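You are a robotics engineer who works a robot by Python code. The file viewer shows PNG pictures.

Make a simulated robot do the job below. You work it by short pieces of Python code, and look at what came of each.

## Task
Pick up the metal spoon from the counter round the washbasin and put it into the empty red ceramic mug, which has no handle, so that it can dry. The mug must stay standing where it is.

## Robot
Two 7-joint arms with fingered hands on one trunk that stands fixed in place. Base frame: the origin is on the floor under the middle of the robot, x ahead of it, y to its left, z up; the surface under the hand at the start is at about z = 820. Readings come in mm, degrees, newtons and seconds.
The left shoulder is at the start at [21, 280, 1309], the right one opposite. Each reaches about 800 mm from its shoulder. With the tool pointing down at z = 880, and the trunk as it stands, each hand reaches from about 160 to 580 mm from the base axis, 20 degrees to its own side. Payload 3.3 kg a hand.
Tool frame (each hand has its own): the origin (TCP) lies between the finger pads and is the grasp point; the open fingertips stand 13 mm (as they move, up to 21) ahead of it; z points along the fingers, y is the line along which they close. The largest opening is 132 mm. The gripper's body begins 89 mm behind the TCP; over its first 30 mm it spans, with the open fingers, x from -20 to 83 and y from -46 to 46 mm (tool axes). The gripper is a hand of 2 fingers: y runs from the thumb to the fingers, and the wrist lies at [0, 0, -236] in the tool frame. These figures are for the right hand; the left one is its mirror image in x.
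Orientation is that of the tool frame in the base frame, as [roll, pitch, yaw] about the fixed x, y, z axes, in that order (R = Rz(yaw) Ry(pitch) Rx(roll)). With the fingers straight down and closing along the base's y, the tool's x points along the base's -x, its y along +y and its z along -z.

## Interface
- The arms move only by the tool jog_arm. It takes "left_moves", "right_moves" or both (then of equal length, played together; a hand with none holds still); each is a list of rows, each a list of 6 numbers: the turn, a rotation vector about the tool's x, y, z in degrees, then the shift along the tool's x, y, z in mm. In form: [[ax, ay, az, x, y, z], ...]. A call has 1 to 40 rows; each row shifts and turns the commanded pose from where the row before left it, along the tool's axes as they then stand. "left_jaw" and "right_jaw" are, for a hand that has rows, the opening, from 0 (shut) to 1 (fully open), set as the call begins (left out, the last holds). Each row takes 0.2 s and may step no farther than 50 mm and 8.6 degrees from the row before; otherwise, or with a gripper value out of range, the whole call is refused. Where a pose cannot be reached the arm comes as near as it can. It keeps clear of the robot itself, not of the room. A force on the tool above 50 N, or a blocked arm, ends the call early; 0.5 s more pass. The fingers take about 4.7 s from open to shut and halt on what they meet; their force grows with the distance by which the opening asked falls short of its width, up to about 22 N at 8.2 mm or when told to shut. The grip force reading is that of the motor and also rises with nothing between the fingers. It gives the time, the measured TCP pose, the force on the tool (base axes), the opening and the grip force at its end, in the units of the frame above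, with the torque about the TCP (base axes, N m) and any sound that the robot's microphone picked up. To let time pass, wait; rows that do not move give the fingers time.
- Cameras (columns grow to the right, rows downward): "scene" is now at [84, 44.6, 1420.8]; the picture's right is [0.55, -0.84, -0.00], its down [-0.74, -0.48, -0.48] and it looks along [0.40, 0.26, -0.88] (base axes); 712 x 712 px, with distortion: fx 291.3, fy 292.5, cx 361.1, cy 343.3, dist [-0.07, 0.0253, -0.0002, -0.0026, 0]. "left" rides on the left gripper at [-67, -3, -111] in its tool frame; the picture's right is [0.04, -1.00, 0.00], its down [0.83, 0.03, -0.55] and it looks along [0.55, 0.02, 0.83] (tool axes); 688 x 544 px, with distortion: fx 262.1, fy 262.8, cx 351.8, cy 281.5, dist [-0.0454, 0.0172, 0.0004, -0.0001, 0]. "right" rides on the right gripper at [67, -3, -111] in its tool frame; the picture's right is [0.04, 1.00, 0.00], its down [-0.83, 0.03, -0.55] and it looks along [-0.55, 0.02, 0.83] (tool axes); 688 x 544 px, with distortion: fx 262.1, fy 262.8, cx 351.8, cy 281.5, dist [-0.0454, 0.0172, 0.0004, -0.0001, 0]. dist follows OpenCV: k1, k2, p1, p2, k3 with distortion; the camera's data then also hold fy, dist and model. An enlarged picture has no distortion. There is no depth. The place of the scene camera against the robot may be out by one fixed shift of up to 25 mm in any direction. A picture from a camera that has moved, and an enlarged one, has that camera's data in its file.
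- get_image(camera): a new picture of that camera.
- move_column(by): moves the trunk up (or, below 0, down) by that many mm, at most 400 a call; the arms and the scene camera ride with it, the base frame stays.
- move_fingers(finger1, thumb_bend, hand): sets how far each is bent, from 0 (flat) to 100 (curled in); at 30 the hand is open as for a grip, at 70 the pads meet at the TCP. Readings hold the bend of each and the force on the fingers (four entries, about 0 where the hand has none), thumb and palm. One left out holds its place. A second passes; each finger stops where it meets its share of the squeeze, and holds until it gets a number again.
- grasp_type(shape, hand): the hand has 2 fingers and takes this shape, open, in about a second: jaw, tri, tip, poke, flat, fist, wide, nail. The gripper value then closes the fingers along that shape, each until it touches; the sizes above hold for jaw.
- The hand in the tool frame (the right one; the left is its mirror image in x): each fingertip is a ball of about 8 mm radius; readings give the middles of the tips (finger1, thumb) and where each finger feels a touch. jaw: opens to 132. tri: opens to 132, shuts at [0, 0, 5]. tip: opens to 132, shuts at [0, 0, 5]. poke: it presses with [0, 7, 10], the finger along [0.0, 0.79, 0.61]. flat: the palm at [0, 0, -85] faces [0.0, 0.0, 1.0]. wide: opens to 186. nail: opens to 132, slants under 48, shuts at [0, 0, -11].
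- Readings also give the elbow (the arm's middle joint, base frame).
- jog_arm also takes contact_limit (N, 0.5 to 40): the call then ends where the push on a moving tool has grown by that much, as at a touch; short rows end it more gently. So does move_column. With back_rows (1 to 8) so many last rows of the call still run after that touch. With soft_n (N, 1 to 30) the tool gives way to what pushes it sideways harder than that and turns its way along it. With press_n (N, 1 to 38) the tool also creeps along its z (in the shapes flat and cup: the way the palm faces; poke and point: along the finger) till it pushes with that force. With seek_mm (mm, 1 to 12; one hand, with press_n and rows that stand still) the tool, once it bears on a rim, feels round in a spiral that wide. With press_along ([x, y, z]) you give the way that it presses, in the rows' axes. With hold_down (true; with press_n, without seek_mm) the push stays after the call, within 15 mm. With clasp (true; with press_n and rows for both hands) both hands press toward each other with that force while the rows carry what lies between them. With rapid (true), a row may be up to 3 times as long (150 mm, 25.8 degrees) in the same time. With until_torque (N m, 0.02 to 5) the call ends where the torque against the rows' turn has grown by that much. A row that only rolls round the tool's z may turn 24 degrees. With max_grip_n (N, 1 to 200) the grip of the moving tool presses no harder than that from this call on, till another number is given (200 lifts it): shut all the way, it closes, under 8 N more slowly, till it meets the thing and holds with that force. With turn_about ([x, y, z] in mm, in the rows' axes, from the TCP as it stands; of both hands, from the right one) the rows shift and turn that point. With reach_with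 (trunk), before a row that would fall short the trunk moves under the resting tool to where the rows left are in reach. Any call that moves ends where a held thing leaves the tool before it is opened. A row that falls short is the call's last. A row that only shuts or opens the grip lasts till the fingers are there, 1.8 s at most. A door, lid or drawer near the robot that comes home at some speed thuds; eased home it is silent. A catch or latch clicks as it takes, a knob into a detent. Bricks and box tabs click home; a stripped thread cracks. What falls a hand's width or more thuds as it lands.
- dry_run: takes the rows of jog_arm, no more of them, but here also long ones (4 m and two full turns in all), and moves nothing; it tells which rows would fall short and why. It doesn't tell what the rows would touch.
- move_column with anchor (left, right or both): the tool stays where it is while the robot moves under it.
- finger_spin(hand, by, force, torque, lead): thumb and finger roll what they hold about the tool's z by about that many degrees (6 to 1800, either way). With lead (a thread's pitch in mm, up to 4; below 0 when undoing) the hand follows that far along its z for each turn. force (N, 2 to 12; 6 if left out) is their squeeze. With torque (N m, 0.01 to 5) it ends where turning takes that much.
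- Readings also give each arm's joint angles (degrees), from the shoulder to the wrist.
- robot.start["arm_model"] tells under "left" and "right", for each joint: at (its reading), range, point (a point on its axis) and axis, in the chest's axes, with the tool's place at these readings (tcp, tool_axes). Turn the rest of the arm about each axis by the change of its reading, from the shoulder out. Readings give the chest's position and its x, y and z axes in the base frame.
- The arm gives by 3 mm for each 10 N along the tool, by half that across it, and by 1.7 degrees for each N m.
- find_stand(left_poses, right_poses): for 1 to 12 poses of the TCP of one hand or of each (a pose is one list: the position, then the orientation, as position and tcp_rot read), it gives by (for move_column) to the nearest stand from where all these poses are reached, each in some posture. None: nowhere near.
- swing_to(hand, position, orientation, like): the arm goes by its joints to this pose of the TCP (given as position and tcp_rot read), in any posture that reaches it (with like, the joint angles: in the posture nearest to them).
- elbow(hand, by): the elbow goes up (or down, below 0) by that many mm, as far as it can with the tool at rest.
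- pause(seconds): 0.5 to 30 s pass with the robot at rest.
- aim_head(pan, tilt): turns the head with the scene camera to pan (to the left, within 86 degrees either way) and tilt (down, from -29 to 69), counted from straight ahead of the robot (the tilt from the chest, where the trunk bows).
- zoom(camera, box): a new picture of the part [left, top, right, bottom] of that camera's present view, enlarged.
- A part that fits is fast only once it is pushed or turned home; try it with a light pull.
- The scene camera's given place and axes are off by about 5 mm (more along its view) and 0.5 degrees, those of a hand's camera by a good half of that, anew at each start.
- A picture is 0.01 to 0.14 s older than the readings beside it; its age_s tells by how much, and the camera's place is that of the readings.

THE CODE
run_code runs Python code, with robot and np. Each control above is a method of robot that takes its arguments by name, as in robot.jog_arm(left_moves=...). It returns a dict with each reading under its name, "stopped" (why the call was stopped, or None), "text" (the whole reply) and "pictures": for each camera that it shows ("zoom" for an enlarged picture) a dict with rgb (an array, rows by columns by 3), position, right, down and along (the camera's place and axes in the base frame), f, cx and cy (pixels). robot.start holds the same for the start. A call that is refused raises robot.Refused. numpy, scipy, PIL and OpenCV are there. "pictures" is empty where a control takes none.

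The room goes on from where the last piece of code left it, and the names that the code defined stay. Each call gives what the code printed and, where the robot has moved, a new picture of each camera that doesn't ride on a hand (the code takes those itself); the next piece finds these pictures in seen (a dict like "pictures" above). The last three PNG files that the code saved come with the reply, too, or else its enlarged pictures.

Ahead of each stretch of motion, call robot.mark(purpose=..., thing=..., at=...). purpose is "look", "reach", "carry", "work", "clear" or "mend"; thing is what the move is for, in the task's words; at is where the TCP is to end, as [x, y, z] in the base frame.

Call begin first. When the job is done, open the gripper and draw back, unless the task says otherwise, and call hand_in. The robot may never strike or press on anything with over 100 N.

Request:
begin()

```text
The code runs in /workdir/runs/start0.
clock: 0.0
left_position: [459.2, 333.1, 1159.5]
left_tcp_rot: [-179.9, 0.0, -179.9]
left_ft_force: [-0.9, 0.4, 0.2]
left_wrist_torque: [-0.02, 0.0, -0.01]
left_gripper_width: 132.1
left_finger_force: 0.0
left_shape: jaw
left_bend: [30.0, 30.0]
left_finger forces: [0.0, 0.0, 0.0, 0.0, 0.0, 0.0]
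left_fingertips: [[0.1, 74.4, 4.1], [0.1, -75.0, 5.0]]
left_joint angles: [128.0, -13.6, 126.8, 75.3, 74.6, 41.5, -55.3]
left_elbow: [257.9, 235.1, 1473.4]
right_position: [406.9, -50.1, 1111.7]
right_tcp_rot: [-179.9, -0.1, 180.0]
right_ft_force: [0.5, -0.2, -0.3]
right_wrist_torque: [0.01, 0.0, -0.02]
right_gripper_width: 131.6
right_finger_force: 0.1
right_shape: jaw
right_bend: [30.0, 30.0]
right_finger forces: [0.0, 0.0, 0.0, 0.1, 0.1, 0.0]
right_fingertips: [[0.0, 74.2, 5.1], [0.2, -73.9, 5.1]]
right_joint angles: [124.7, -7.6, -120.7, 78.9, -61.3, 39.8, 87.4]
right_elbow: [263.3, -216.9, 1455.4]
trunk travel left (down, up): [-590.0, 171.0]
chest position: [6.9, 2.0, 1307.3]
chest axes: [[0.9999, 0.0, -0.01], [0.0, 1.0, -0.0009], [0.01, 0.0009, 0.9999]]
head pan, tilt: [33.2, 61.2]
at 0 s; pictures: scene
```

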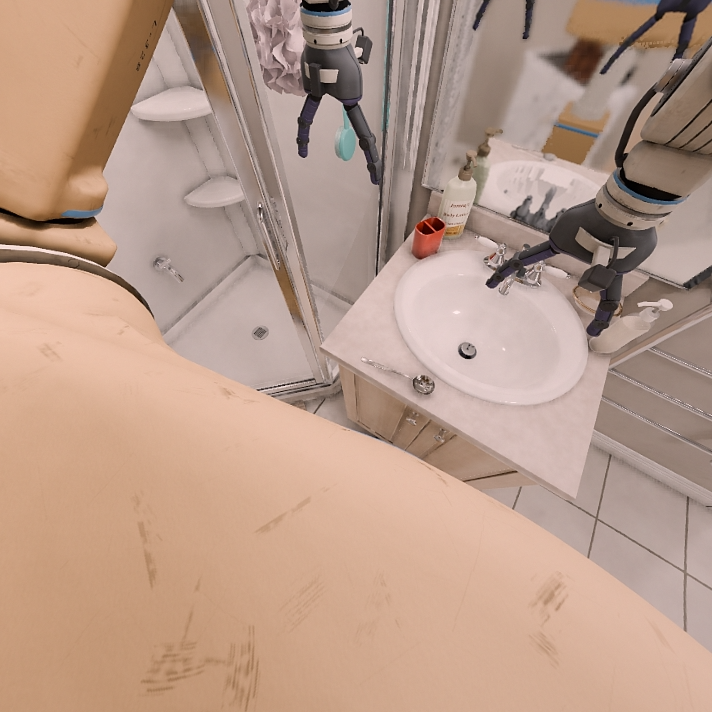

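```python
from PIL import Image
import json
print(robot.start.keys())
print({k:v for k,v in robot.start['pictures']['scene'].items() if k!='rgb'})
print(robot.start['arm_model'])
z1=robot.zoom(camera='scene',box=[340,320,460,440])
z2=robot.zoom(camera='scene',box=[380,170,500,290])
z3=robot.zoom(camera='scene',box=[310,150,690,530])
print(z1['text'])
for i,z in enumerate([z1,z2,z3]):
    p=z['pictures']['zoom']; print({k:v for k,v in p.items() if k!='rgb'}, p['rgb'].shape)
    Image.fromarray(p['rgb']).save(f'z{i}.png')
```

```text
dict_keys(['stopped', 'text', 'clock', 'left_position', 'left_tcp_rot', 'left_ft_force', 'left_wrist_torque', 'left_gripper_width', 'left_finger_force', 'left_shape', 'left_bend', 'left_finger forces', 'left_fingertips', 'left_joint angles', 'left_elbow', 'right_position', 'right_tcp_rot', 'right_ft_force', 'right_wrist_torque', 'right_gripper_width', 'right_finger_force', 'right_shape', 'right_bend', 'right_finger forces', 'right_fingertips', 'right_joint angles', 'right_elbow', 'trunk travel left (down, up)', 'chest position', 'chest axes', 'head pan, tilt', 'pictures', 'arm_model'])
{'position': array([  84. ,   44.6, 1420.8]), 'right': array([ 0.5471, -0.8371, -0.0015]), 'down': array([-0.7354, -0.4797, -0.4785]), 'along': array([ 0.3999,  0.2629, -0.8781]), 'f': 291.3, 'cx': 361.1, 'cy': 343.3, 'fy': 292.5, 'dist': array([-0.07  ,  0.0253, -0.0002, -0.0026,  0.    ]), 'model': 'radial', 'age_s': 0.025}
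{'left': {'at': [127.97, -13.59, 126.78, 75.26, 74.6, 41.55, -55.34], 'range': [[-66.0, 170.0], [-23.0, 147.0], [-147.0, 147.0], [2.0, 144.0], [-84.0, 84.0], [-115.0, 115.0], [-172.0, 172.0]], 'point': [[14.5, 213.0, 1.1], [14.5, 279.0, 1.2], [81.2, 258.4, 53.7], [251.6, 232.5, 166.2], [406.5, 357.7, 147.8], [445.8, 331.0, 95.4], [446.6, 331.1, 40.4]], 'axis': [[0.0, -1.0, -0.0009], [-0.6186, -0.0007, 0.7857], [-0.7637, 0.2356, -0.601], [-0.3848, 0.5814, 0.7169], [-0.6067, 0.426, -0.6711], [0.5684, 0.8227, 0.0084], [-0.0135, -0.0009, 0.9999]], 'slides': [False, False, False, False, False, False, False], 'tcp': [449.0, 331.2, -141.0], 'tool_axes': [[-0.9999, -0.0004, -0.0135], [-0.0004, 1.0, 0.0009], [0.0135, 0.0009, -0.9999]]}, 'right': {'at': [124.68, -7.59, -120.72, 78.92, -61.26, 39.78, 87.4], 'range': [[-66.0, 170.0], [-23.0, 147.0], [-147.0, 147.0], [2.0, 144.0], [-84.0, 84.0], [-115.0, 115.0], [-172.0, 172.0]], 'point': [[14.5, -215.4, 0.7], [14.5, -281.4, 0.7], [85.5, -269.9, 50.3], [256.8, -219.0, 152.3], [348.0, -49.3, 98.4], [393.9, -51.3, 44.6], [394.7, -51.3, -10.4]], 'axis': [[0.0, -1.0, -0.0009], [0.5725, 0.0008, -0.8199], [0.8127, 0.1316, 0.5676], [-0.5475, 0.5058, 0.6667], [0.7593, -0.0347, 0.6498], [0.0452, 0.999, 0.0005], [0.013, -0.0001, -0.9999]], 'slides': [False, False, False, False, False, False, False], 'tcp': [397.0, -51.3, -191.7], 'tool_axes': [[-0.9999, -0.0002, -0.013], [-0.0002, 1.0, -0.0001], [0.013, -0.0001, -0.9999]]}}
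5.84 times; it has an f, cx and cy of its own
{'position': array([  84. ,   44.6, 1420.8]), 'right': array([ 0.5471, -0.8371, -0.0015]), 'down': array([-0.7354, -0.4797, -0.4785]), 'along': array([ 0.3999,  0.2629, -0.8781]), 'f': 1701.3, 'cx': 123.3, 'cy': 138.1, 'age_s': 0.025} (712, 712, 3)
{'position': array([  84. ,   44.6, 1420.8]), 'right': array([ 0.5471, -0.8371, -0.0015]), 'down': array([-0.7354, -0.4797, -0.4785]), 'along': array([ 0.3999,  0.2629, -0.8781]), 'f': 1648.4, 'cx': -106.9, 'cy': 1013.1, 'age_s': 0.025} (712, 712, 3)
{'position': array([  84. ,   44.6, 1420.8]), 'right': array([ 0.5471, -0.8371, -0.0015]), 'down': array([-0.7354, -0.4797, -0.4785]), 'along': array([ 0.3999,  0.2629, -0.8781]), 'f': 517.0, 'cx': 92.5, 'cy': 361.6, 'age_s': 0.025} (712, 712, 3)
at 0 s; pictures: z0.png, z1.png, z2.png
```

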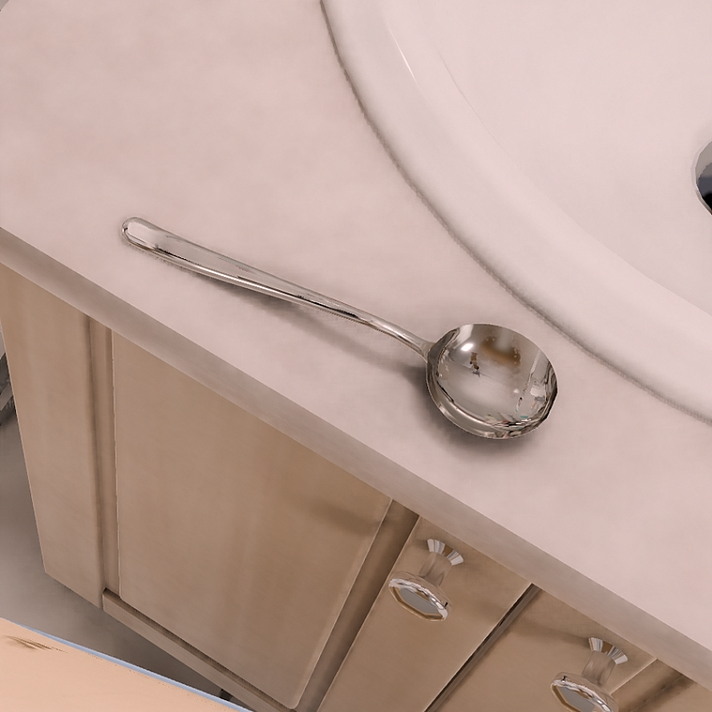

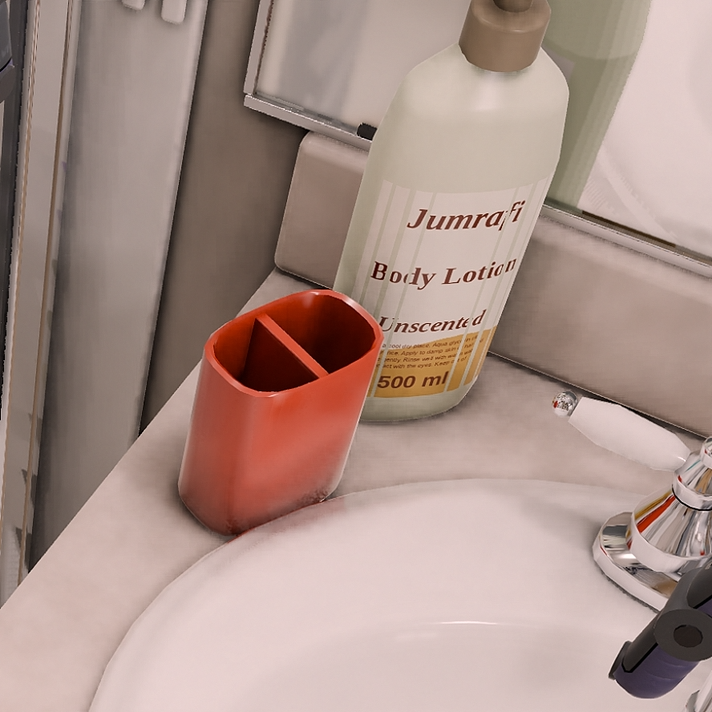

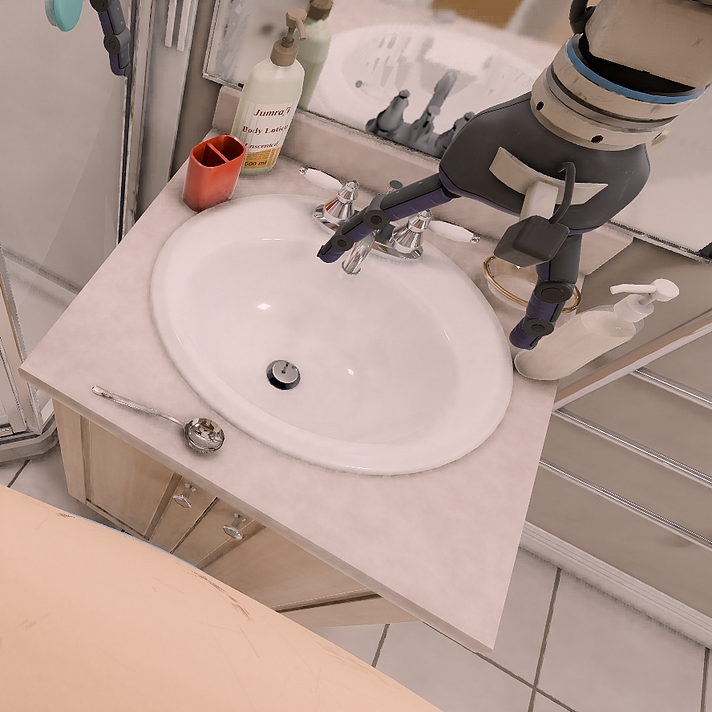

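```python
L0=robot.get_image(camera='left')['pictures']['left']
R0=robot.get_image(camera='right')['pictures']['right']
S0=robot.start['pictures']['scene']
for n,p in [('L0',L0),('R0',R0)]:
    print({k:v for k,v in p.items() if k!='rgb'})
    Image.fromarray(p['rgb']).save(n+'.png')
```

```text
{'position': array([ 525.4,  330.3, 1271.1]), 'right': array([-0.0411, -0.9992,  0.0018]), 'down': array([-0.8321,  0.0353,  0.5534]), 'along': array([-0.553 ,  0.0213, -0.8329]), 'f': 262.1, 'cx': 351.8, 'cy': 281.5, 'fy': 262.8, 'dist': array([-0.0454,  0.0172,  0.0004, -0.0001,  0.    ]), 'model': 'radial', 'age_s': 0.031}
{'position': array([ 341.2,  -50.5, 1221.6]), 'right': array([-4.050e-02,  9.992e-01, -7.000e-04]), 'down': array([0.8325, 0.0342, 0.5529]), 'along': array([ 0.5524,  0.0219, -0.8332]), 'f': 262.1, 'cx': 351.8, 'cy': 281.5, 'fy': 262.8, 'dist': array([-0.0454,  0.0172,  0.0004, -0.0001,  0.    ]), 'model': 'radial', 'age_s': 0.026}
at 0 s; pictures: L0.png, R0.png
```

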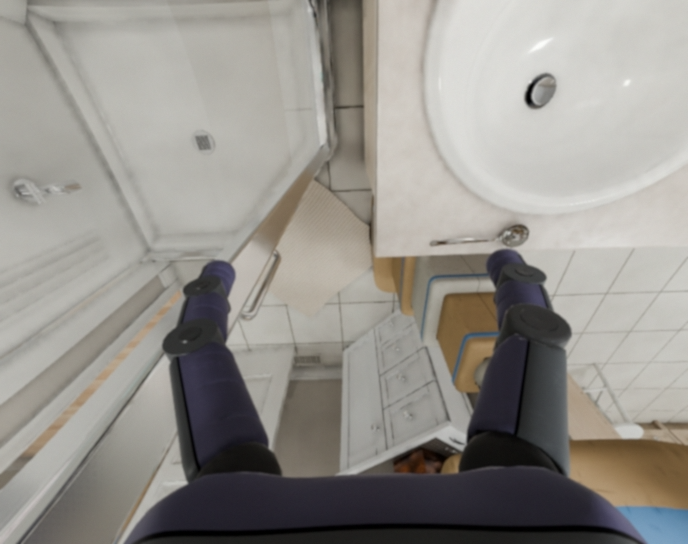

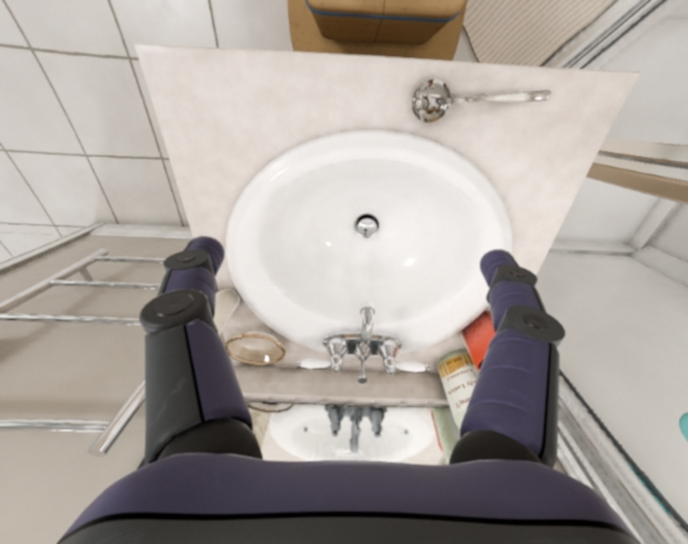

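```python
import cv2
from scipy.spatial.transform import Rotation as Rot
def ray(p,uv):
    u,v=uv
    if 'dist' in p and p.get('dist') is not None:
        K=np.array([[p['f'],0,p['cx']],[0,p.get('fy',p['f']),p['cy']],[0,0,1]])
        x,y=cv2.undistortPointsIter(np.array([[[u,v]]],float),K,np.array(p['dist'],float),None,None,(cv2.TERM_CRITERIA_COUNT|cv2.TERM_CRITERIA_EPS,100,1e-9))[0,0]
    else:
        x=(u-p['cx'])/p['f']; y=(v-p['cy'])/p.get('fy',p['f'])
    d=x*np.array(p['right'])+y*np.array(p['down'])+np.array(p['along'])
    return np.array(p['position'],float), d/np.linalg.norm(d)
def onz(p,uv,z):
    o,d=ray(p,uv); return o+d*(z-o[2])/d[2]
def tri(obs):
    A=np.zeros((3,3));b=np.zeros(3);rs=[ray(p,uv) for p,uv in obs]
    for o,d in rs:
        M=np.eye(3)-np.outer(d,d);A+=M;b+=M@o
    X=np.linalg.solve(A,b)
    return X.round(1),[round(float(np.linalg.norm(np.cross(X-o,d))),1) for o,d in rs]
def proj(p,X):
    v=np.array(X,float)-p['position']; c=np.array([v@p['right'],v@p['down'],v@p['along']])
    K=np.array([[p['f'],0,p['cx']],[0,p.get('fy',p['f']),p['cy']],[0,0,1]])
    d=np.array(p['dist'],float) if p.get('dist') is not None else np.zeros(5)
    return cv2.projectPoints(c[None],np.zeros(3),np.zeros(3),K,d)[0][0,0]
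ZS=z1['pictures']['zoom'];ZM=z2['pictures']['zoom'];ZA=z3['pictures']['zoom']
ZL=robot.zoom(camera='left',box=[420,180,540,300])['pictures']['zoom']
ZR=robot.zoom(camera='right',box=[400,20,570,190])['pictures']['zoom']
for n,p in [('ZL',ZL),('ZR',ZR)]:
    print({k:v for k,v in p.items() if k!='rgb'},p['rgb'].shape)
    Image.fromarray(p['rgb']).save(n+'.png')
```

```text
{'position': array([ 525.4,  330.3, 1271.1]), 'right': array([-0.0411, -0.9992,  0.0018]), 'down': array([-0.8321,  0.0353,  0.5534]), 'along': array([-0.553 ,  0.0213, -0.8329]), 'f': 1158.8, 'cx': -233.7, 'cy': 458.6, 'age_s': 0.031} (541, 688, 3)
{'position': array([ 341.2,  -50.5, 1221.6]), 'right': array([-4.050e-02,  9.992e-01, -7.000e-04]), 'down': array([0.8325, 0.0342, 0.5529]), 'along': array([ 0.5524,  0.0219, -0.8332]), 'f': 800.1, 'cx': -73.8, 'cy': 822.1, 'age_s': 0.026} (541, 688, 3)
at 0 s; pictures: ZL.png, ZR.png
```

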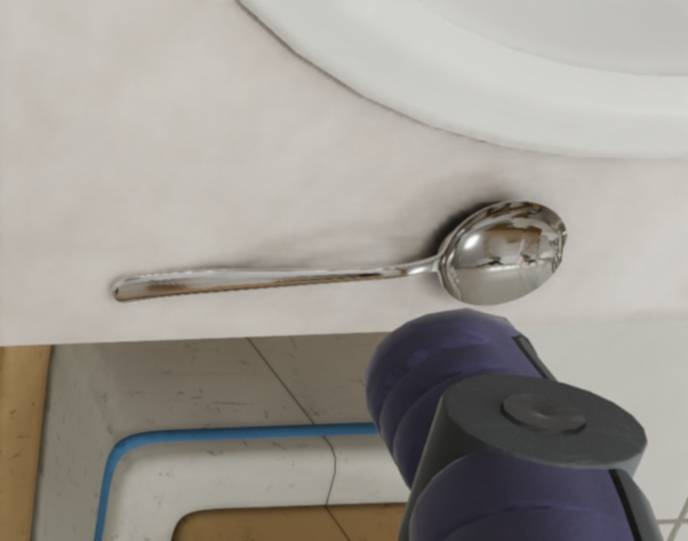

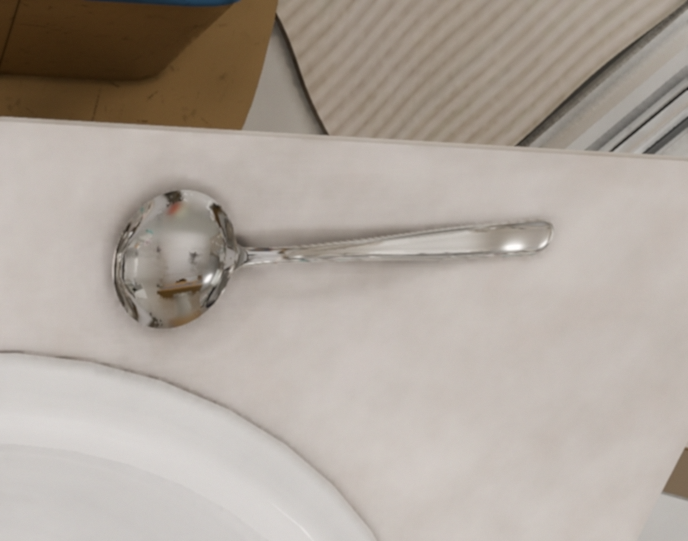

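```python
print('handle end',tri([(ZL,(111,290)),(ZR,(553,234))]),tri([(ZL,(111,290)),(ZR,(553,234)),(ZS,(122,228))]))
print('neck',tri([(ZL,(438,263)),(ZR,(240,255))]),tri([(ZL,(438,263)),(ZR,(240,255)),(ZS,(430,351))]))
print('bowl tip',tri([(ZL,(566,240)),(ZR,(112,263))]),tri([(ZL,(566,240)),(ZR,(112,263)),(ZS,(556,399))]))
print('corner FL',tri([(L0,(376,257)),(R0,(641,72))]),tri([(L0,(376,257)),(R0,(641,72)),(ZA,(19,368))]))
print('drain',tri([(L0,(542,90)),(R0,(367,226))]),tri([(L0,(542,90)),(R0,(367,226)),(ZA,(284,372))]))
for z in (820,830,840,850):
    print(z,'handle',onz(ZS,(122,228),z).round(),onz(ZL,(111,290),z).round(),onz(ZR,(553,234),z).round())
    print(z,'corner',onz(ZA,(19,368),z).round(),onz(L0,(376,257),z).round(),onz(R0,(641,72),z).round())
    print(z,'cornerR',onz(ZA,(494,650),z).round(),onz(R0,(136,44),z).round())
```

```text
handle end (array([312.1, 194.9, 831.7]), [0.5, 0.5]) (array([314.4, 195.9, 836.1]), [0.8, 3.8, 3.8])
neck (array([324.3,  69.8, 843.8]), [0.4, 0.4]) (array([327.4,  72.6, 850. ]), [1.2, 5.3, 5.0])
bowl tip (array([329.9,  20.8, 841.5]), [0.8, 0.8]) (array([334.1,  25.6, 850.7]), [1.4, 7.6, 6.9])
corner FL (array([287.2, 292.9, 829.5]), [1.0, 1.0]) (array([289.5, 292.6, 833.3]), [1.5, 3.1, 2.8])
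drain (array([544.3, -11. , 705.5]), [0.1, 0.1]) (array([544.4,  -5.6, 716.3]), [1.0, 7.4, 7.1])
820 handle [324. 203. 820.] [306. 191. 820.] [312. 202. 820.]
820 corner [297. 300. 820.] [281. 292. 820.] [287. 300. 820.]
820 cornerR [ 301. -299.  820.] [ 285. -306.  820.]
830 handle [320. 200. 830.] [311. 194. 830.] [312. 196. 830.]
830 corner [293. 296. 830.] [286. 293. 830.] [288. 292. 830.]
830 cornerR [ 298. -293.  830.] [ 286. -300.  830.]
840 handle [316. 198. 840.] [316. 198. 840.] [313. 189. 840.]
840 corner [290. 292. 840.] [292. 294. 840.] [290. 283. 840.]
840 cornerR [ 294. -287.  840.] [ 288. -293.  840.]
850 handle [312. 195. 850.] [321. 201. 850.] [314. 183. 850.]
850 corner [286. 287. 850.] [297. 295. 850.] [291. 274. 850.]
850 cornerR [ 290. -281.  850.] [ 289. -287.  850.]
at 0 s; pictures: none, as the robot has not moved
```

```python
from scipy.optimize import least_squares
pts=[((312.1,194.9,831.7),ZS,(122,228)),((324.3,69.8,843.8),ZS,(430,351)),((329.9,20.8,841.5),ZS,(556,399)),((287.2,292.9,829.5),ZA,(19,368)),((544.3,-11,705.5),ZA,(284,372)),(onz(R0,(136,44),829),ZA,(494,650))]
def res(s):
    r=[]
    for X,p,uv in pts:
        o,d=ray(p,uv); r+=list(np.cross(np.array(X)-(o+s),d))
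    return r
f=least_squares(res,[0,0,0]);print(f.x,np.round(f.fun,1))
SH=f.x
def sh(p):
    q=dict(p);q['position']=np.array(p['position'])+SH;return q
ZM2=robot.zoom(camera='scene',box=[400,208,460,268])['pictures']['zoom']
Image.fromarray(ZM2['rgb']).save('ZM2.png')
M=sh(ZM)
base=[(179,485),(190,510),(215,531),(235,535),(280,517),(330,495),(340,478)]
print([onz(M,b,829).round() for b in base])
rim=[(204,352),(215,328),(257,307),(300,292),(335,291),(365,308),(382,335),(375,352),(330,377),(290,393),(262,396),(235,387),(212,368)]
for z in (920,930,940):
    print(z,[tuple(onz(M,b,z).round()[:2]) for b in rim])
print('bottle base',[onz(M,b,829).round() for b in [(362,420),(410,422),(455,408),(476,385)]])
print('counter back left',onz(M,(275,268),829))
ZR2=robot.zoom(camera='right',box=[420,290,520,390])['pictures']['zoom']
Image.fromarray(ZR2['rgb']).save('ZR2.png')
ZW=robot.zoom(camera='scene',box=[240,0,560,320])['pictures']['zoom']
Image.fromarray(ZW['rgb']).save('ZW.png')
```

```text
[-11.10753812  -7.21009552   2.17293481] [-1.5  2.9  0.2 -0.3  0.4 -0.1  2.  -3.1  1.  -2.7  3.6  0.6  2.1 -2.8
  1.6 -1.4 -1.3  0.2]
[array([671., 260., 829.]), array([659., 247., 829.]), array([653., 230., 829.]), array([656., 221., 829.]), array([679., 208., 829.]), array([706., 194., 829.]), array([719., 195., 829.])]
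920 [(np.float64(658.0), np.float64(255.0)), (np.float64(674.0), np.float64(259.0)), (np.float64(697.0), np.float64(249.0)), (np.float64(717.0), np.float64(237.0)), (np.float64(726.0), np.float64(224.0)), (np.float64(723.0), np.float64(208.0)), (np.float64(711.0), np.float64(194.0)), (np.float64(699.0), np.float64(192.0)), (np.float64(674.0), np.float64(201.0)), (np.float64(655.0), np.float64(212.0)), (np.float64(647.0), np.float64(221.0)), (np.float64(645.0), np.float64(233.0)), (np.float64(650.0), np.float64(247.0))]
930 [(np.float64(646.0), np.float64(251.0)), (np.float64(662.0), np.float64(254.0)), (np.float64(685.0), np.float64(245.0)), (np.float64(704.0), np.float64(233.0)), (np.float64(713.0), np.float64(221.0)), (np.float64(710.0), np.float64(205.0)), (np.float64(698.0), np.float64(191.0)), (np.float64(687.0), np.float64(189.0)), (np.float64(662.0), np.float64(198.0)), (np.float64(643.0), np.float64(208.0)), (np.float64(635.0), np.float64(217.0)), (np.float64(634.0), np.float64(229.0)), (np.float64(639.0), np.float64(243.0))]
940 [(np.float64(634.0), np.float64(247.0)), (np.float64(650.0), np.float64(250.0)), (np.float64(672.0), np.float64(241.0)), (np.float64(691.0), np.float64(229.0)), (np.float64(700.0), np.float64(217.0)), (np.float64(697.0), np.float64(201.0)), (np.float64(686.0), np.float64(188.0)), (np.float64(674.0), np.float64(185.0)), (np.float64(650.0), np.float64(195.0)), (np.float64(632.0), np.float64(205.0)), (np.float64(624.0), np.float64(214.0)), (np.float64(622.0), np.float64(226.0)), (np.float64(627.0), np.float64(239.0))]
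bottle base [array([763., 203., 829.]), array([775., 182., 829.]), array([796., 167., 829.]), array([818., 165., 829.])]
counter back left [843.49324528 293.75289155 829.        ]
at 0 s; pictures: ZM2.png, ZR2.png, ZW.png
```

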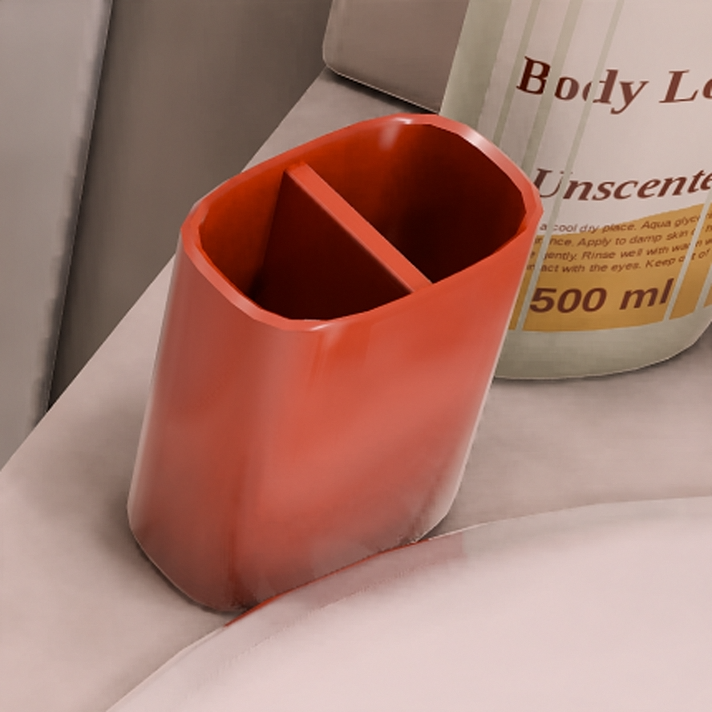

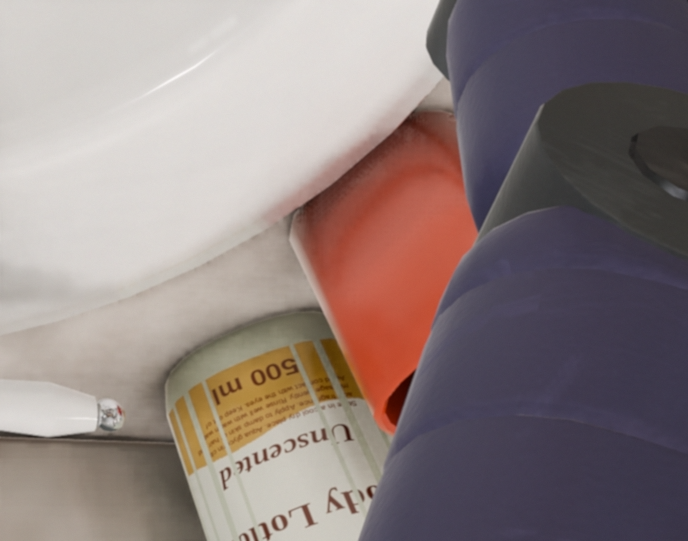

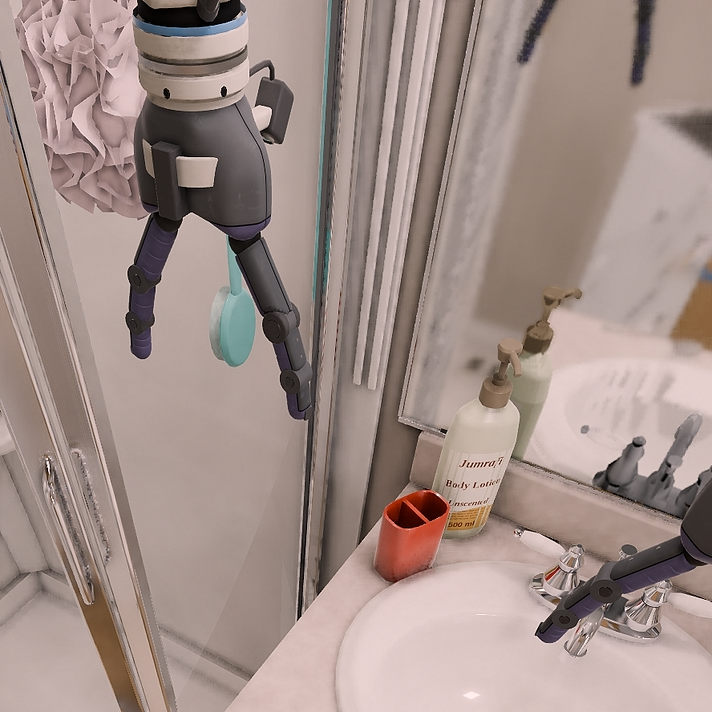

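```python
def crop(p,box,s,name,grid=None):
    im=Image.fromarray(p['rgb']).crop(box).resize((int((box[2]-box[0])*s),int((box[3]-box[1])*s)),Image.BICUBIC)
    im.save(name)
crop(ZL,(90,180,590,330),2.5,'a.png');crop(ZR,(90,170,590,340),2.5,'b.png');crop(ZS,(100,190,580,460),2.5,'c.png')
print('shower corner',tri([(L0,(324,150)),(sh(S0),(328,383))]))
print('shower handle',tri([(L0,(277,254)),(sh(S0),(274,266))]),tri([(L0,(246,317)),(sh(S0),(262,204))]))
for z in (0,80): print(onz(L0,(324,150),z),onz(L0,(316,5),z),onz(L0,(230,258),z))
```

```text
shower corner (array([396.7, 440.8, 132.9]), [3.0, 3.0])
shower handle (array([352.7, 448.5, 937.2]), [4.5, 4.5]) (array([ 365.9,  438.6, 1088.7]), [3.9, 3.9])
[379.96311187 456.58124067   0.        ] [841.18565464 439.88298458   0.        ] [-134.09608896 1030.53601872    0.        ]
[389.11656247 448.6334008   80.        ] [821.31085929 432.9860931   80.        ] [-92.58897928 986.4648351   80.        ]
at 0 s; pictures: a.png, b.png, c.png
```

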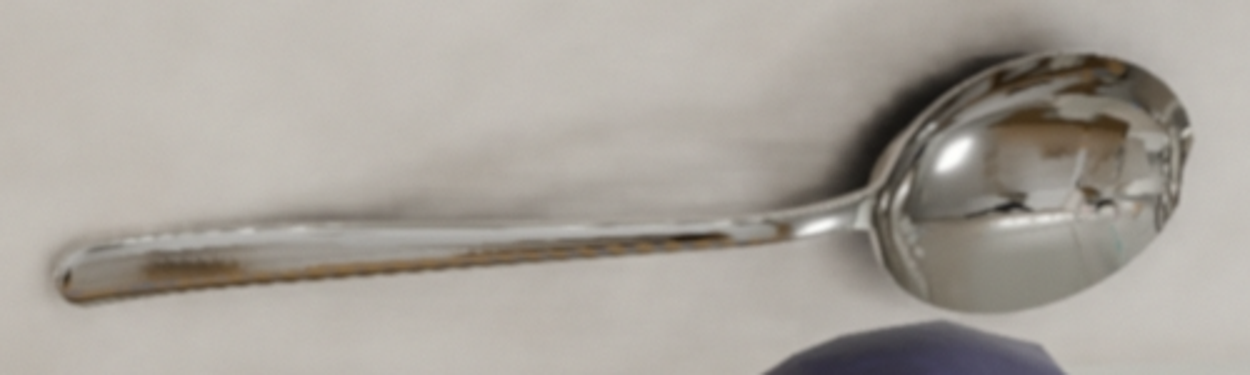

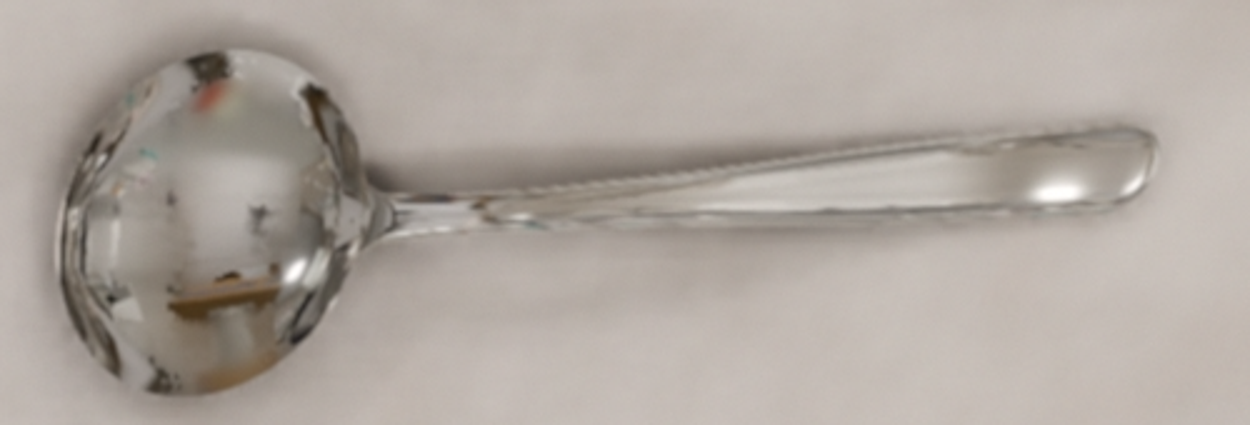

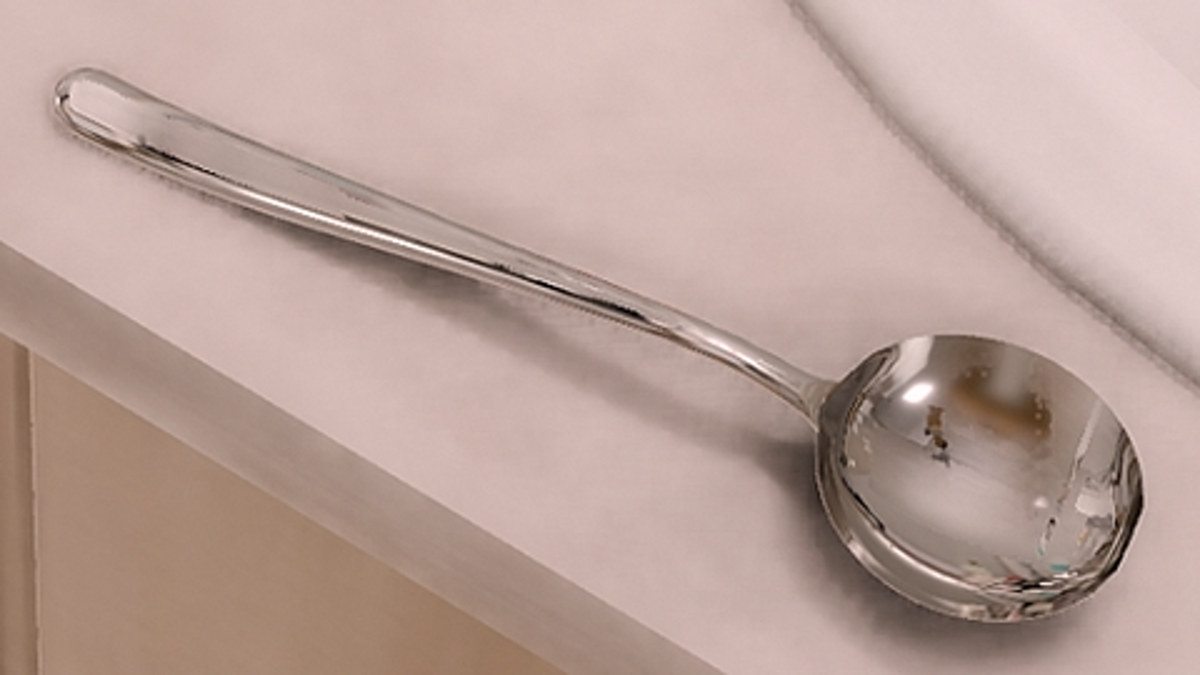

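```python
A=np.array([312.1,194.9,831.7]);N=np.array([324.3,69.8,843.8])
h=(A-N);h[2]=0;h/=np.linalg.norm(h);n=np.array([h[1],-h[0],0]);print(h,n)
def onplane(p,uv,P0,nn):
    o,d=ray(p,uv);return o+d*((P0-o)@nn)/(d@nn)
for u,v in [(55,272),(100,268),(200,258),(300,250),(400,245),(500,242),(600,238),(700,233),(770,227),(820,218),(865,208)]:
    X=onplane(ZL,(90+u/2.5,180+v/2.5),A,n);print('L',round((A-X)@h,1),X.round(1))
for u,v0,v1 in [(400,194,236),(450,193,233),(500,190,230),(550,184,228),(600,177,226),(700,163,225),(800,150,224),(900,140,221),(1000,131,216),(1100,124,208)]:
    z=848-(u-500)/600*17
    a=onz(ZR,(90+u/2.5,170+v0/2.5),z);b=onz(ZR,(90+u/2.5,170+v1/2.5),z);print('R',round((A-(a+b)/2)@h,1),((a+b)/2).round(1),round((b-a)@n,1))
a=onz(ZR,(90+225/2.5,170+48/2.5),842);b=onz(ZR,(90+185/2.5,170+396/2.5),842);print('bowl',(b-a)@n)
def Rof(r): return Rot.from_euler('xyz',r,degrees=True).as_matrix()
def eul(R): return Rot.from_matrix(R).as_euler('xyz',degrees=True)
def graspR(al,h=h):
    a=np.radians(al);z=np.array([0,0,-1])*np.cos(a)+h*np.sin(a);x=h*np.cos(a)+np.array([0,0,1])*np.sin(a)
    return np.column_stack([x,np.cross(z,x),z])
def placeR(dn,yaw):
    a=np.radians(dn);f=np.array([np.cos(np.radians(yaw)),np.sin(np.radians(yaw)),0])
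    z=f*np.cos(a)+np.array([0,0,-1])*np.sin(a);x=-f*np.sin(a)+np.array([0,0,-1])*np.cos(a)
    return np.column_stack([x,np.cross(z,x),z])
def row(p0,R0_,p1,R1):
    return list(Rot.from_matrix(R0_.T@R1).as_rotvec(degrees=True))+list(R0_.T@(np.array(p1)-np.array(p0)))
p0=np.array(robot.start['left_position']);Rs=Rof(robot.start['left_tcp_rot'])
G=A-h*105;G[2]=848
for al in (0,15,25):
    Rg=graspR(al)
    for yaw in (0,-20):
        Rp=placeR(al+7,yaw)
        P=[(p0,Rs),(G+[0,0,70],Rg),(G,Rg),(G+[0,0,80],Rg),(np.array([600,238,1060]),Rp),(np.array([672,235,1045]),Rp),(np.array([672,235,945]),Rp)]
        r=robot.dry_run(left_moves=[row(*P[i],*P[i+1]) for i in range(len(P)-1)])
        print(al,yaw,r['text'])
```

```text
[-0.09706152  0.99527838  0.        ] [0.99527838 0.09706152 0.        ]
L 0.2 [312.1 194.7 831.7]
L 7.5 [312.8 187.5 832.2]
L 23.5 [314.4 171.5 833.1]
L 39.2 [315.9 155.9 834.7]
L 54.4 [317.4 140.8 837.4]
L 69.1 [318.8 126.1 840.6]
L 83.7 [320.2 111.6 843.5]
L 98.2 [321.6  97.2 846. ]
L 108.6 [322.6  86.8 846.9]
L 116.7 [323.4  78.7 846. ]
L 124.4 [324.2  71.1 844.5]
R 124.4 [325.2  71.2 850.8] 5.2
R 116.3 [324.5  79.2 849.4] 5.0
R 108.3 [323.8  87.2 848. ] 5.0
R 100.3 [322.9  95.2 846.6] 5.6
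R 92.2 [322.  103.3 845.2] 6.2
R 75.8 [320.3 119.5 842.3] 7.9
R 59.3 [318.7 136.  839.5] 9.5
R 42.6 [317.1 152.6 836.7] 10.4
R 25.7 [315.4 169.4 833.8] 11.0
R 8.7 [313.6 186.4 831. ] 10.9
bowl 44.2511189837039
0 0 left hand would fall short: row 1, 2, 3, 4, 5, 6 (row 1: the arm would meet the robot's body; short by 320.0 mm and 74.0 degrees; another posture of the arm reaches the last pose; with reach_with the robot looks for a place from which the rows are in reach)
left fingertips at the last pose, as now bent (base frame): [[675.0, 308.0, 946.0], [675.0, 159.0, 945.0]]
0 -20 left hand would fall short: row 1, 2, 3, 4, 5, 6 (row 1: the arm would meet the robot's body; short by 320.0 mm and 74.0 degrees; another posture of the arm reaches the last pose; with reach_with the robot looks for a place from which the rows are in reach)
left fingertips at the last pose, as now bent (base frame): [[700.0, 302.0, 946.0], [649.0, 162.0, 945.0]]
15 0 left hand would fall short: row 1, 2, 3, 4, 5, 6 (row 1: the arm would meet the robot's body; short by 320.0 mm and 74.0 degrees; another posture of the arm reaches the last pose; with reach_with the robot looks for a place from which the rows are in reach)
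left fingertips at the last pose, as now bent (base frame): [[675.0, 308.0, 945.0], [675.0, 159.0, 944.0]]
15 -20 left hand would fall short: row 1, 2, 3, 4, 5, 6 (row 1: the arm would meet the robot's body; short by 320.0 mm and 74.0 degrees; another posture of the arm reaches the last pose; with reach_with the robot looks for a place from which the rows are in reach)
left fingertips at the last pose, as now bent (base frame): [[700.0, 302.0, 944.0], [649.0, 162.0, 944.0]]
25 0 left hand would fall short: row 1, 2, 3, 4, 5, 6 (row 1: the arm would meet the robot's body; short by 324.0 mm and 77.0 degrees; another posture of the arm reaches the last pose; with reach_with the robot looks for a place from which the rows are in reach)
left fingertips at the last pose, as now bent (base frame): [[674.0, 308.0, 944.0], [674.0, 159.0, 943.0]]
25 -20 left hand would fall short: row 1, 2, 3, 4, 5, 6 (row 1: the arm would meet the robot's body; short by 324.0 mm and 77.0 degrees; another posture of the arm reaches the last pose; with reach_with the robot looks for a place from which the rows are in reach)
left fingertips at the last pose, as now bent (base frame): [[700.0, 302.0, 944.0], [648.0, 162.0, 943.0]]
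at 0 s; pictures: scene
```

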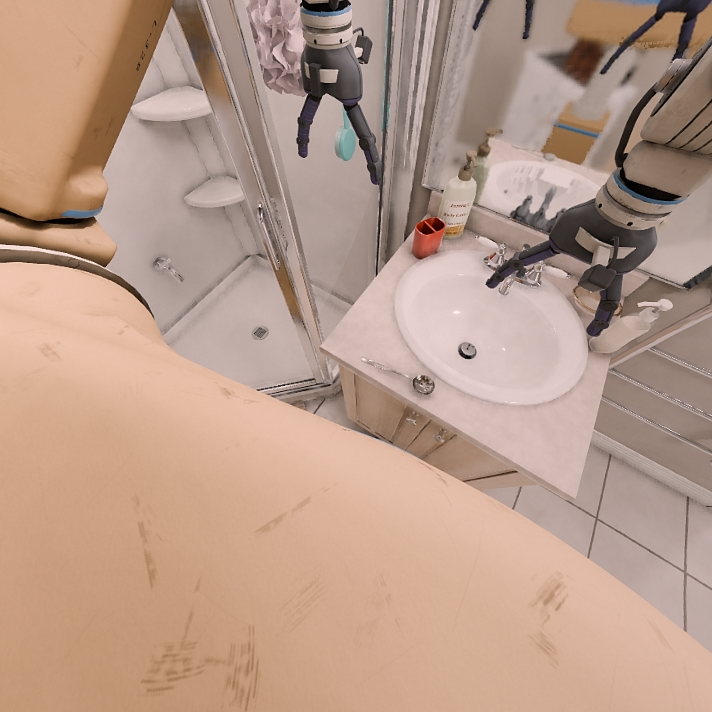

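```python
AM=robot.start['arm_model']
CH=np.array(robot.start['chest position']);CA=np.array(robot.start['chest axes']).T
def fk(q,side='left',CH=CH,CA=CA):
    m=AM[side];R=np.eye(3);t=np.zeros(3);P=[]
    for i in range(7):
        p=np.array(m['point'][i]);a=np.array(m['axis'][i]);a=a/np.linalg.norm(a)
        P.append(CH+CA@(R@p+t))
        Ri=Rot.from_rotvec(a*np.radians(q[i]-m['at'][i])).as_matrix()
        t=R@(p-Ri@p)+t;R=R@Ri
    return CH+CA@(R@np.array(m['tcp'])+t),CA@R@np.array(m['tool_axes']).T,np.array(P)
q0=np.array(robot.start['left_joint angles'])
print(fk(q0))
def ik(p,R,qi,side='left',w=0.02):
    lo,hi=np.array(AM[side]['range']).T
    def r(q):
        pp,RR,_=fk(q,side);return np.r_[pp-p,5*Rot.from_matrix(R.T@RR).as_rotvec(degrees=True),w*(q-qi)]
    f=least_squares(r,np.clip(qi,lo+.1,hi-.1),bounds=(lo,hi),max_nfev=60);return f.x,np.linalg.norm(f.fun[:6])
rng=np.random.default_rng(0)
lo,hi=np.array(AM['left']['range']).T
np.set_printoptions(suppress=True,linewidth=160)
def sols(p,R,side='left',k=14):
    out=[]
    for i in range(k):
        q,e=ik(p,R,lo+(hi-lo)*rng.random(7),side)
        if e<1: out.append(q)
    out.sort(key=lambda q:q[2])
    for q in out: print('   ',q.round(),fk(q,side)[2][3].round())
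for al in (0,20):
    print('grasp',al);sols(G,graspR(al))
    print('place',al);sols(np.array([672,235,945]),placeR(al+7,0))
```

```text
(array([ 454.52239763,  332.79863092, 1161.60461048]), array([[-9.99931383e-01, -1.24437035e-03,  4.25275151e-03],
       [-1.26951662e-03,  9.99999680e-01, -9.20953711e-04],
       [-4.25122931e-03, -9.21034330e-04, -9.99932476e-01]]), array([[  21.40955   ,  215.00099   , 1308.06319   ],
       [  21.41052874,  281.00108   , 1308.10378021],
       [  88.59886248,  260.43351341, 1359.98306585],
       [ 260.0489624 ,  234.59348268, 1470.87101915],
       [ 414.73049191,  359.79269999, 1450.76332308],
       [ 453.5086204 ,  333.02918048, 1398.01234175],
       [ 453.79995774,  333.02902638, 1343.00993236]]))
grasp 0
    [  88.   -2. -128.   90.  -52.   -3. -172.] [ 310.  248. 1277.]
    [  88.   -2. -128.   90.  -52.   -3. -172.] [ 310.  248. 1277.]
    [ 67.   6. -94.  83. -81. -22. 172.] [ 289.  283. 1190.]
    [ 64.   6. -89.  82. -84. -26. 170.] [ 284.  284. 1179.]
    [ 64.   6. -89.  82. -84. -26. 170.] [ 284.  284. 1179.]
place 0
    [  56.   13. -118.   38.   38.  -34. -172.] [ 252.  322. 1132.]
    [  56.   13. -118.   38.   38.  -34. -172.] [ 252.  322. 1132.]
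    [  56.   13. -118.   38.   38.  -34. -172.] [ 252.  322. 1132.]
    [  56.   13. -118.   38.   38.  -34. -172.] [ 252.  322. 1132.]
    [ 44.  12. -80.  38.  38. -15. 157.] [ 226.  313. 1101.]
    [ 40.  10. -64.  40.  35.  -8. 143.] [ 215.  306. 1090.]
    [29. -7.  3. 47.  1.  7. 83.] [ 184.  248. 1067.]
    [ 33. -17.  37.  45. -19.   4.  53.] [ 193.  214. 1081.]
    [ 39. -21.  61.  42. -29.  -2.  32.] [ 207.  201. 1096.]
    [ 65. -19. 147.  40. -35. -40. -37.] [ 264.  200. 1165.]
grasp 20
    [  24.   -9.  -50.   76.    2. -115.   51.] [ 154.  214. 1056.]
place 20
    [  83.   14. -141.   61.   -3.  -38. -130.] [ 303.  333. 1248.]
    [ 57.  24. -85.  61.   5. -37. 172.] [ 254.  373. 1157.]
    [ 56.  24. -83.  61.   6. -37. 171.] [ 253.  373. 1155.]
    [ 52.  23. -74.  61.   6. -36. 162.] [ 244.  369. 1140.]
    [ 43.  19. -56.  61.   8. -34. 143.] [ 226.  353. 1112.]
    [ 38.  14. -43.  61.   8. -33. 130.] [ 214.  334. 1095.]
    [ 33.   5. -22.  61.   8. -30. 107.] [ 199.  294. 1076.]
    [ 33. -17.  19.  61.   4. -27.  63.] [ 195.  205. 1085.]
    [ 36. -23.  33.  61.   3. -26.  49.] [ 201.  181. 1099.]
    [ 36. -23.  33.  61.   3. -26.  49.] [ 201.  181. 1099.]
at 0 s; pictures: none, as the robot has not moved
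```

```python
import time
def rodr(a,t):
    K=np.array([[0,-a[2],a[1]],[a[2],0,-a[0]],[-a[1],a[0],0]]);return np.eye(3)+np.sin(t)*K+(1-np.cos(t))*K@K
MOD={s:(np.array(AM[s]['point']),np.array(AM[s]['axis'])/np.linalg.norm(AM[s]['axis'],axis=1)[:,None],np.array(AM[s]['at']),np.array(AM[s]['tcp']),np.array(AM[s]['tool_axes']).T) for s in AM}
def fkj(q,side='left',dz=0):
    Pn,An,at,tcp,TA=MOD[side];R=np.eye(3);t=np.zeros(3);P=[];Ax=[];C=CH+[0,0,dz]
    for i in range(7):
        P.append(C+CA@(R@Pn[i]+t));Ax.append(CA@R@An[i])
        Ri=rodr(An[i],np.radians(q[i]-at[i]));t=R@(Pn[i]-Ri@Pn[i])+t;R=R@Ri
    return C+CA@(R@tcp+t),CA@R@TA,np.array(P),np.array(Ax)
def ik3(p,R,qi,fix=2,side='left',dz=0,n=40):
    q=np.array(qi,float);idx=[i for i in range(7) if i!=fix]
    for _ in range(n):
        pp,RR,P,Ax=fkj(q,side,dz)
        e=np.r_[p-pp,200*cv2.Rodrigues(R@RR.T)[0].ravel()]
        if np.linalg.norm(e)<.2:break
        J=np.vstack([np.cross(Ax,pp-P).T,200*Ax.T])[:,idx]
        d=np.degrees(J.T@np.linalg.solve(J@J.T+25*np.eye(6),e));d*=min(1,25/np.abs(d).max())
        q[idx]+=d;q[6]=(q[6]+180)%360-180;q[:6]=np.clip(q[:6],lo[:6],hi[:6])
    return q,np.linalg.norm(e)
def scan(p,R,dz=0,side='left'):
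    for q3 in range(-140,141,20):
        for qi in ([70,0,q3,70,0,0,0],[30,20,q3,70,0,-60,90],[110,-10,q3,70,50,40,-90]):
            q,e=ik3(np.array(p,float),R,qi,dz=dz,side=side)
            if e<1: print('   ',q.round(),fkj(q,side,dz)[2][3].round());break
print('start');scan(p0,Rs)
for al in (0,15):
    print('grasp',al);scan(G,graspR(al))
print('place');scan([672,235,945],placeR(10,0))
print('over');scan([672,235,1045],placeR(10,0))
for al in (0,10,20):
    print(al,robot.find_stand(left_poses=[list(G)+list(eul(graspR(al))),[672,235,945]+list(eul(placeR(al+7,0))),[672,235,1045]+list(eul(placeR(al+7,0)))])['text'])
print(robot.find_stand(right_poses=[[660,225,945]+list(eul(placeR(10,38)@np.diag([-1,-1,1])))])['text'])
```

```text
start
    [ 132.   22. -140.   74.  -71.   44. -137.] [ 244.  375. 1473.]
    [124. -14. 120.  69.  83.  37. -49.] [ 271.  236. 1455.]
    [133. -10. 140.  78.  59.  49. -63.] [ 249.  250. 1489.]
grasp 0
    [  94.   -8. -140.   92.  -39.    2. -164.] [ 308.  220. 1307.]
    [  83.    1. -120.   89.  -60.   -7. -176.] [ 309.  261. 1257.]
    [  71.    6. -100.   85.  -76.  -18.  174.] [ 295.  281. 1205.]
    [  24.   -0.  -60.   88.   64. -113.    1.] [ 153.  256. 1048.]
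    [  14.   -4.  -40.   94.   19. -108.   27.] [ 110.  244. 1032.]
grasp 15
    [  90.  -22. -140.   75.  -56.   15. -166.] [ 284.  154. 1284.]
    [  79.  -15. -120.   68.  -76.    0. -179.] [ 288.  182. 1241.]
    [  20.   -9.  -40.   82.  -12. -114.   57.] [ 137.  216. 1047.]
place
    [  68.   12. -140.   48.   26.  -47. -148.] [ 279.  326. 1176.]
    [  59.   16. -120.   45.   33.  -38. -170.] [ 261.  336. 1149.]
    [  52.   16. -100.   44.   36.  -28.  172.] [ 243.  335. 1125.]
    [ 45.  15. -80.  45.  35. -20. 155.] [ 227.  329. 1106.]
    [ 39.  12. -60.  46.  31. -12. 139.] [ 212.  318. 1089.]
    [ 33.   8. -40.  48.  24.  -5. 122.] [ 198.  301. 1075.]
    [ 29.   1. -20.  50.  15.  -1. 104.] [ 187.  278. 1067.]
    [28. -6.  0. 51.  4.  1. 85.] [ 181.  250. 1065.]
    [ 29. -13.  20.  51.  -7.   1.  67.] [ 183.  224. 1071.]
    [ 33. -19.  40.  50. -17.  -2.  50.] [ 192.  202. 1084.]
    [ 66. -22. 140.  45. -34. -37. -30.] [ 264.  187. 1174.]
over
    [  87.   21. -140.   75.   20.  -55. -150.] [ 298.  368. 1270.]
    [  76.   27. -120.   74.   28.  -49. -174.] [ 279.  393. 1225.]
    [  64.   29. -100.   74.   30.  -44.  168.] [ 259.  399. 1184.]
    [ 52.  28. -80.  74.  30. -38. 151.] [ 238.  394. 1146.]
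    [ 42.  24. -60.  75.  27. -33. 135.] [ 216.  375. 1111.]
    [ 33.  16. -40.  75.  22. -28. 118.] [ 196.  343. 1081.]
    [ 28.   5. -20.  76.  14. -24. 101.] [ 179.  297. 1062.]
    [ 26.  -8.   0.  76.   5. -21.  82.] [ 171.  241. 1059.]
    [ 28. -20.  20.  76.  -5. -21.  64.] [ 173.  190. 1075.]
0 by: -400.0
10 by: 0.0
20 by: -400.0
by: None
at 0 s; pictures: scene
```

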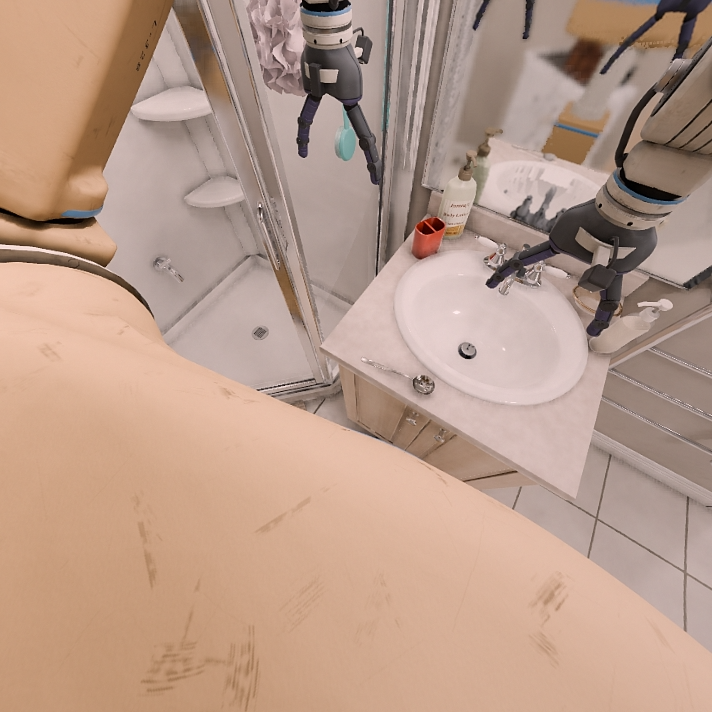

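```python
ZS3=robot.zoom(camera='scene',box=[100,0,500,400])['pictures']['zoom'];Image.fromarray(ZS3['rgb']).save('a.png')
ZL3=robot.zoom(camera='left',box=[150,100,420,370])['pictures']['zoom'];Image.fromarray(ZL3['rgb']).save('b.png')
ZR3=robot.zoom(camera='right',box=[480,0,688,300])['pictures']['zoom'];Image.fromarray(ZR3['rgb']).save('c.png')
t=time.time();r=robot.dry_run(left_moves=[[0,0,0,0,0,100]]);print(time.time()-t,{k:v for k,v in r.items() if k!='pictures'})
```

```text
0.0935978889465332 {'stopped': None, 'text': 'every row is in reach\nleft fingertips at the last pose, as now bent (base frame): [[457.0, 406.0, 1056.0], [457.0, 257.0, 1056.0]]', 'every row is in reach': '', 'left fingertips at the last pose, as now bent (base frame)': [[457.0, 406.0, 1056.0], [457.0, 257.0, 1056.0]]}
at 0 s; pictures: scene, a.png, b.png, c.png
```

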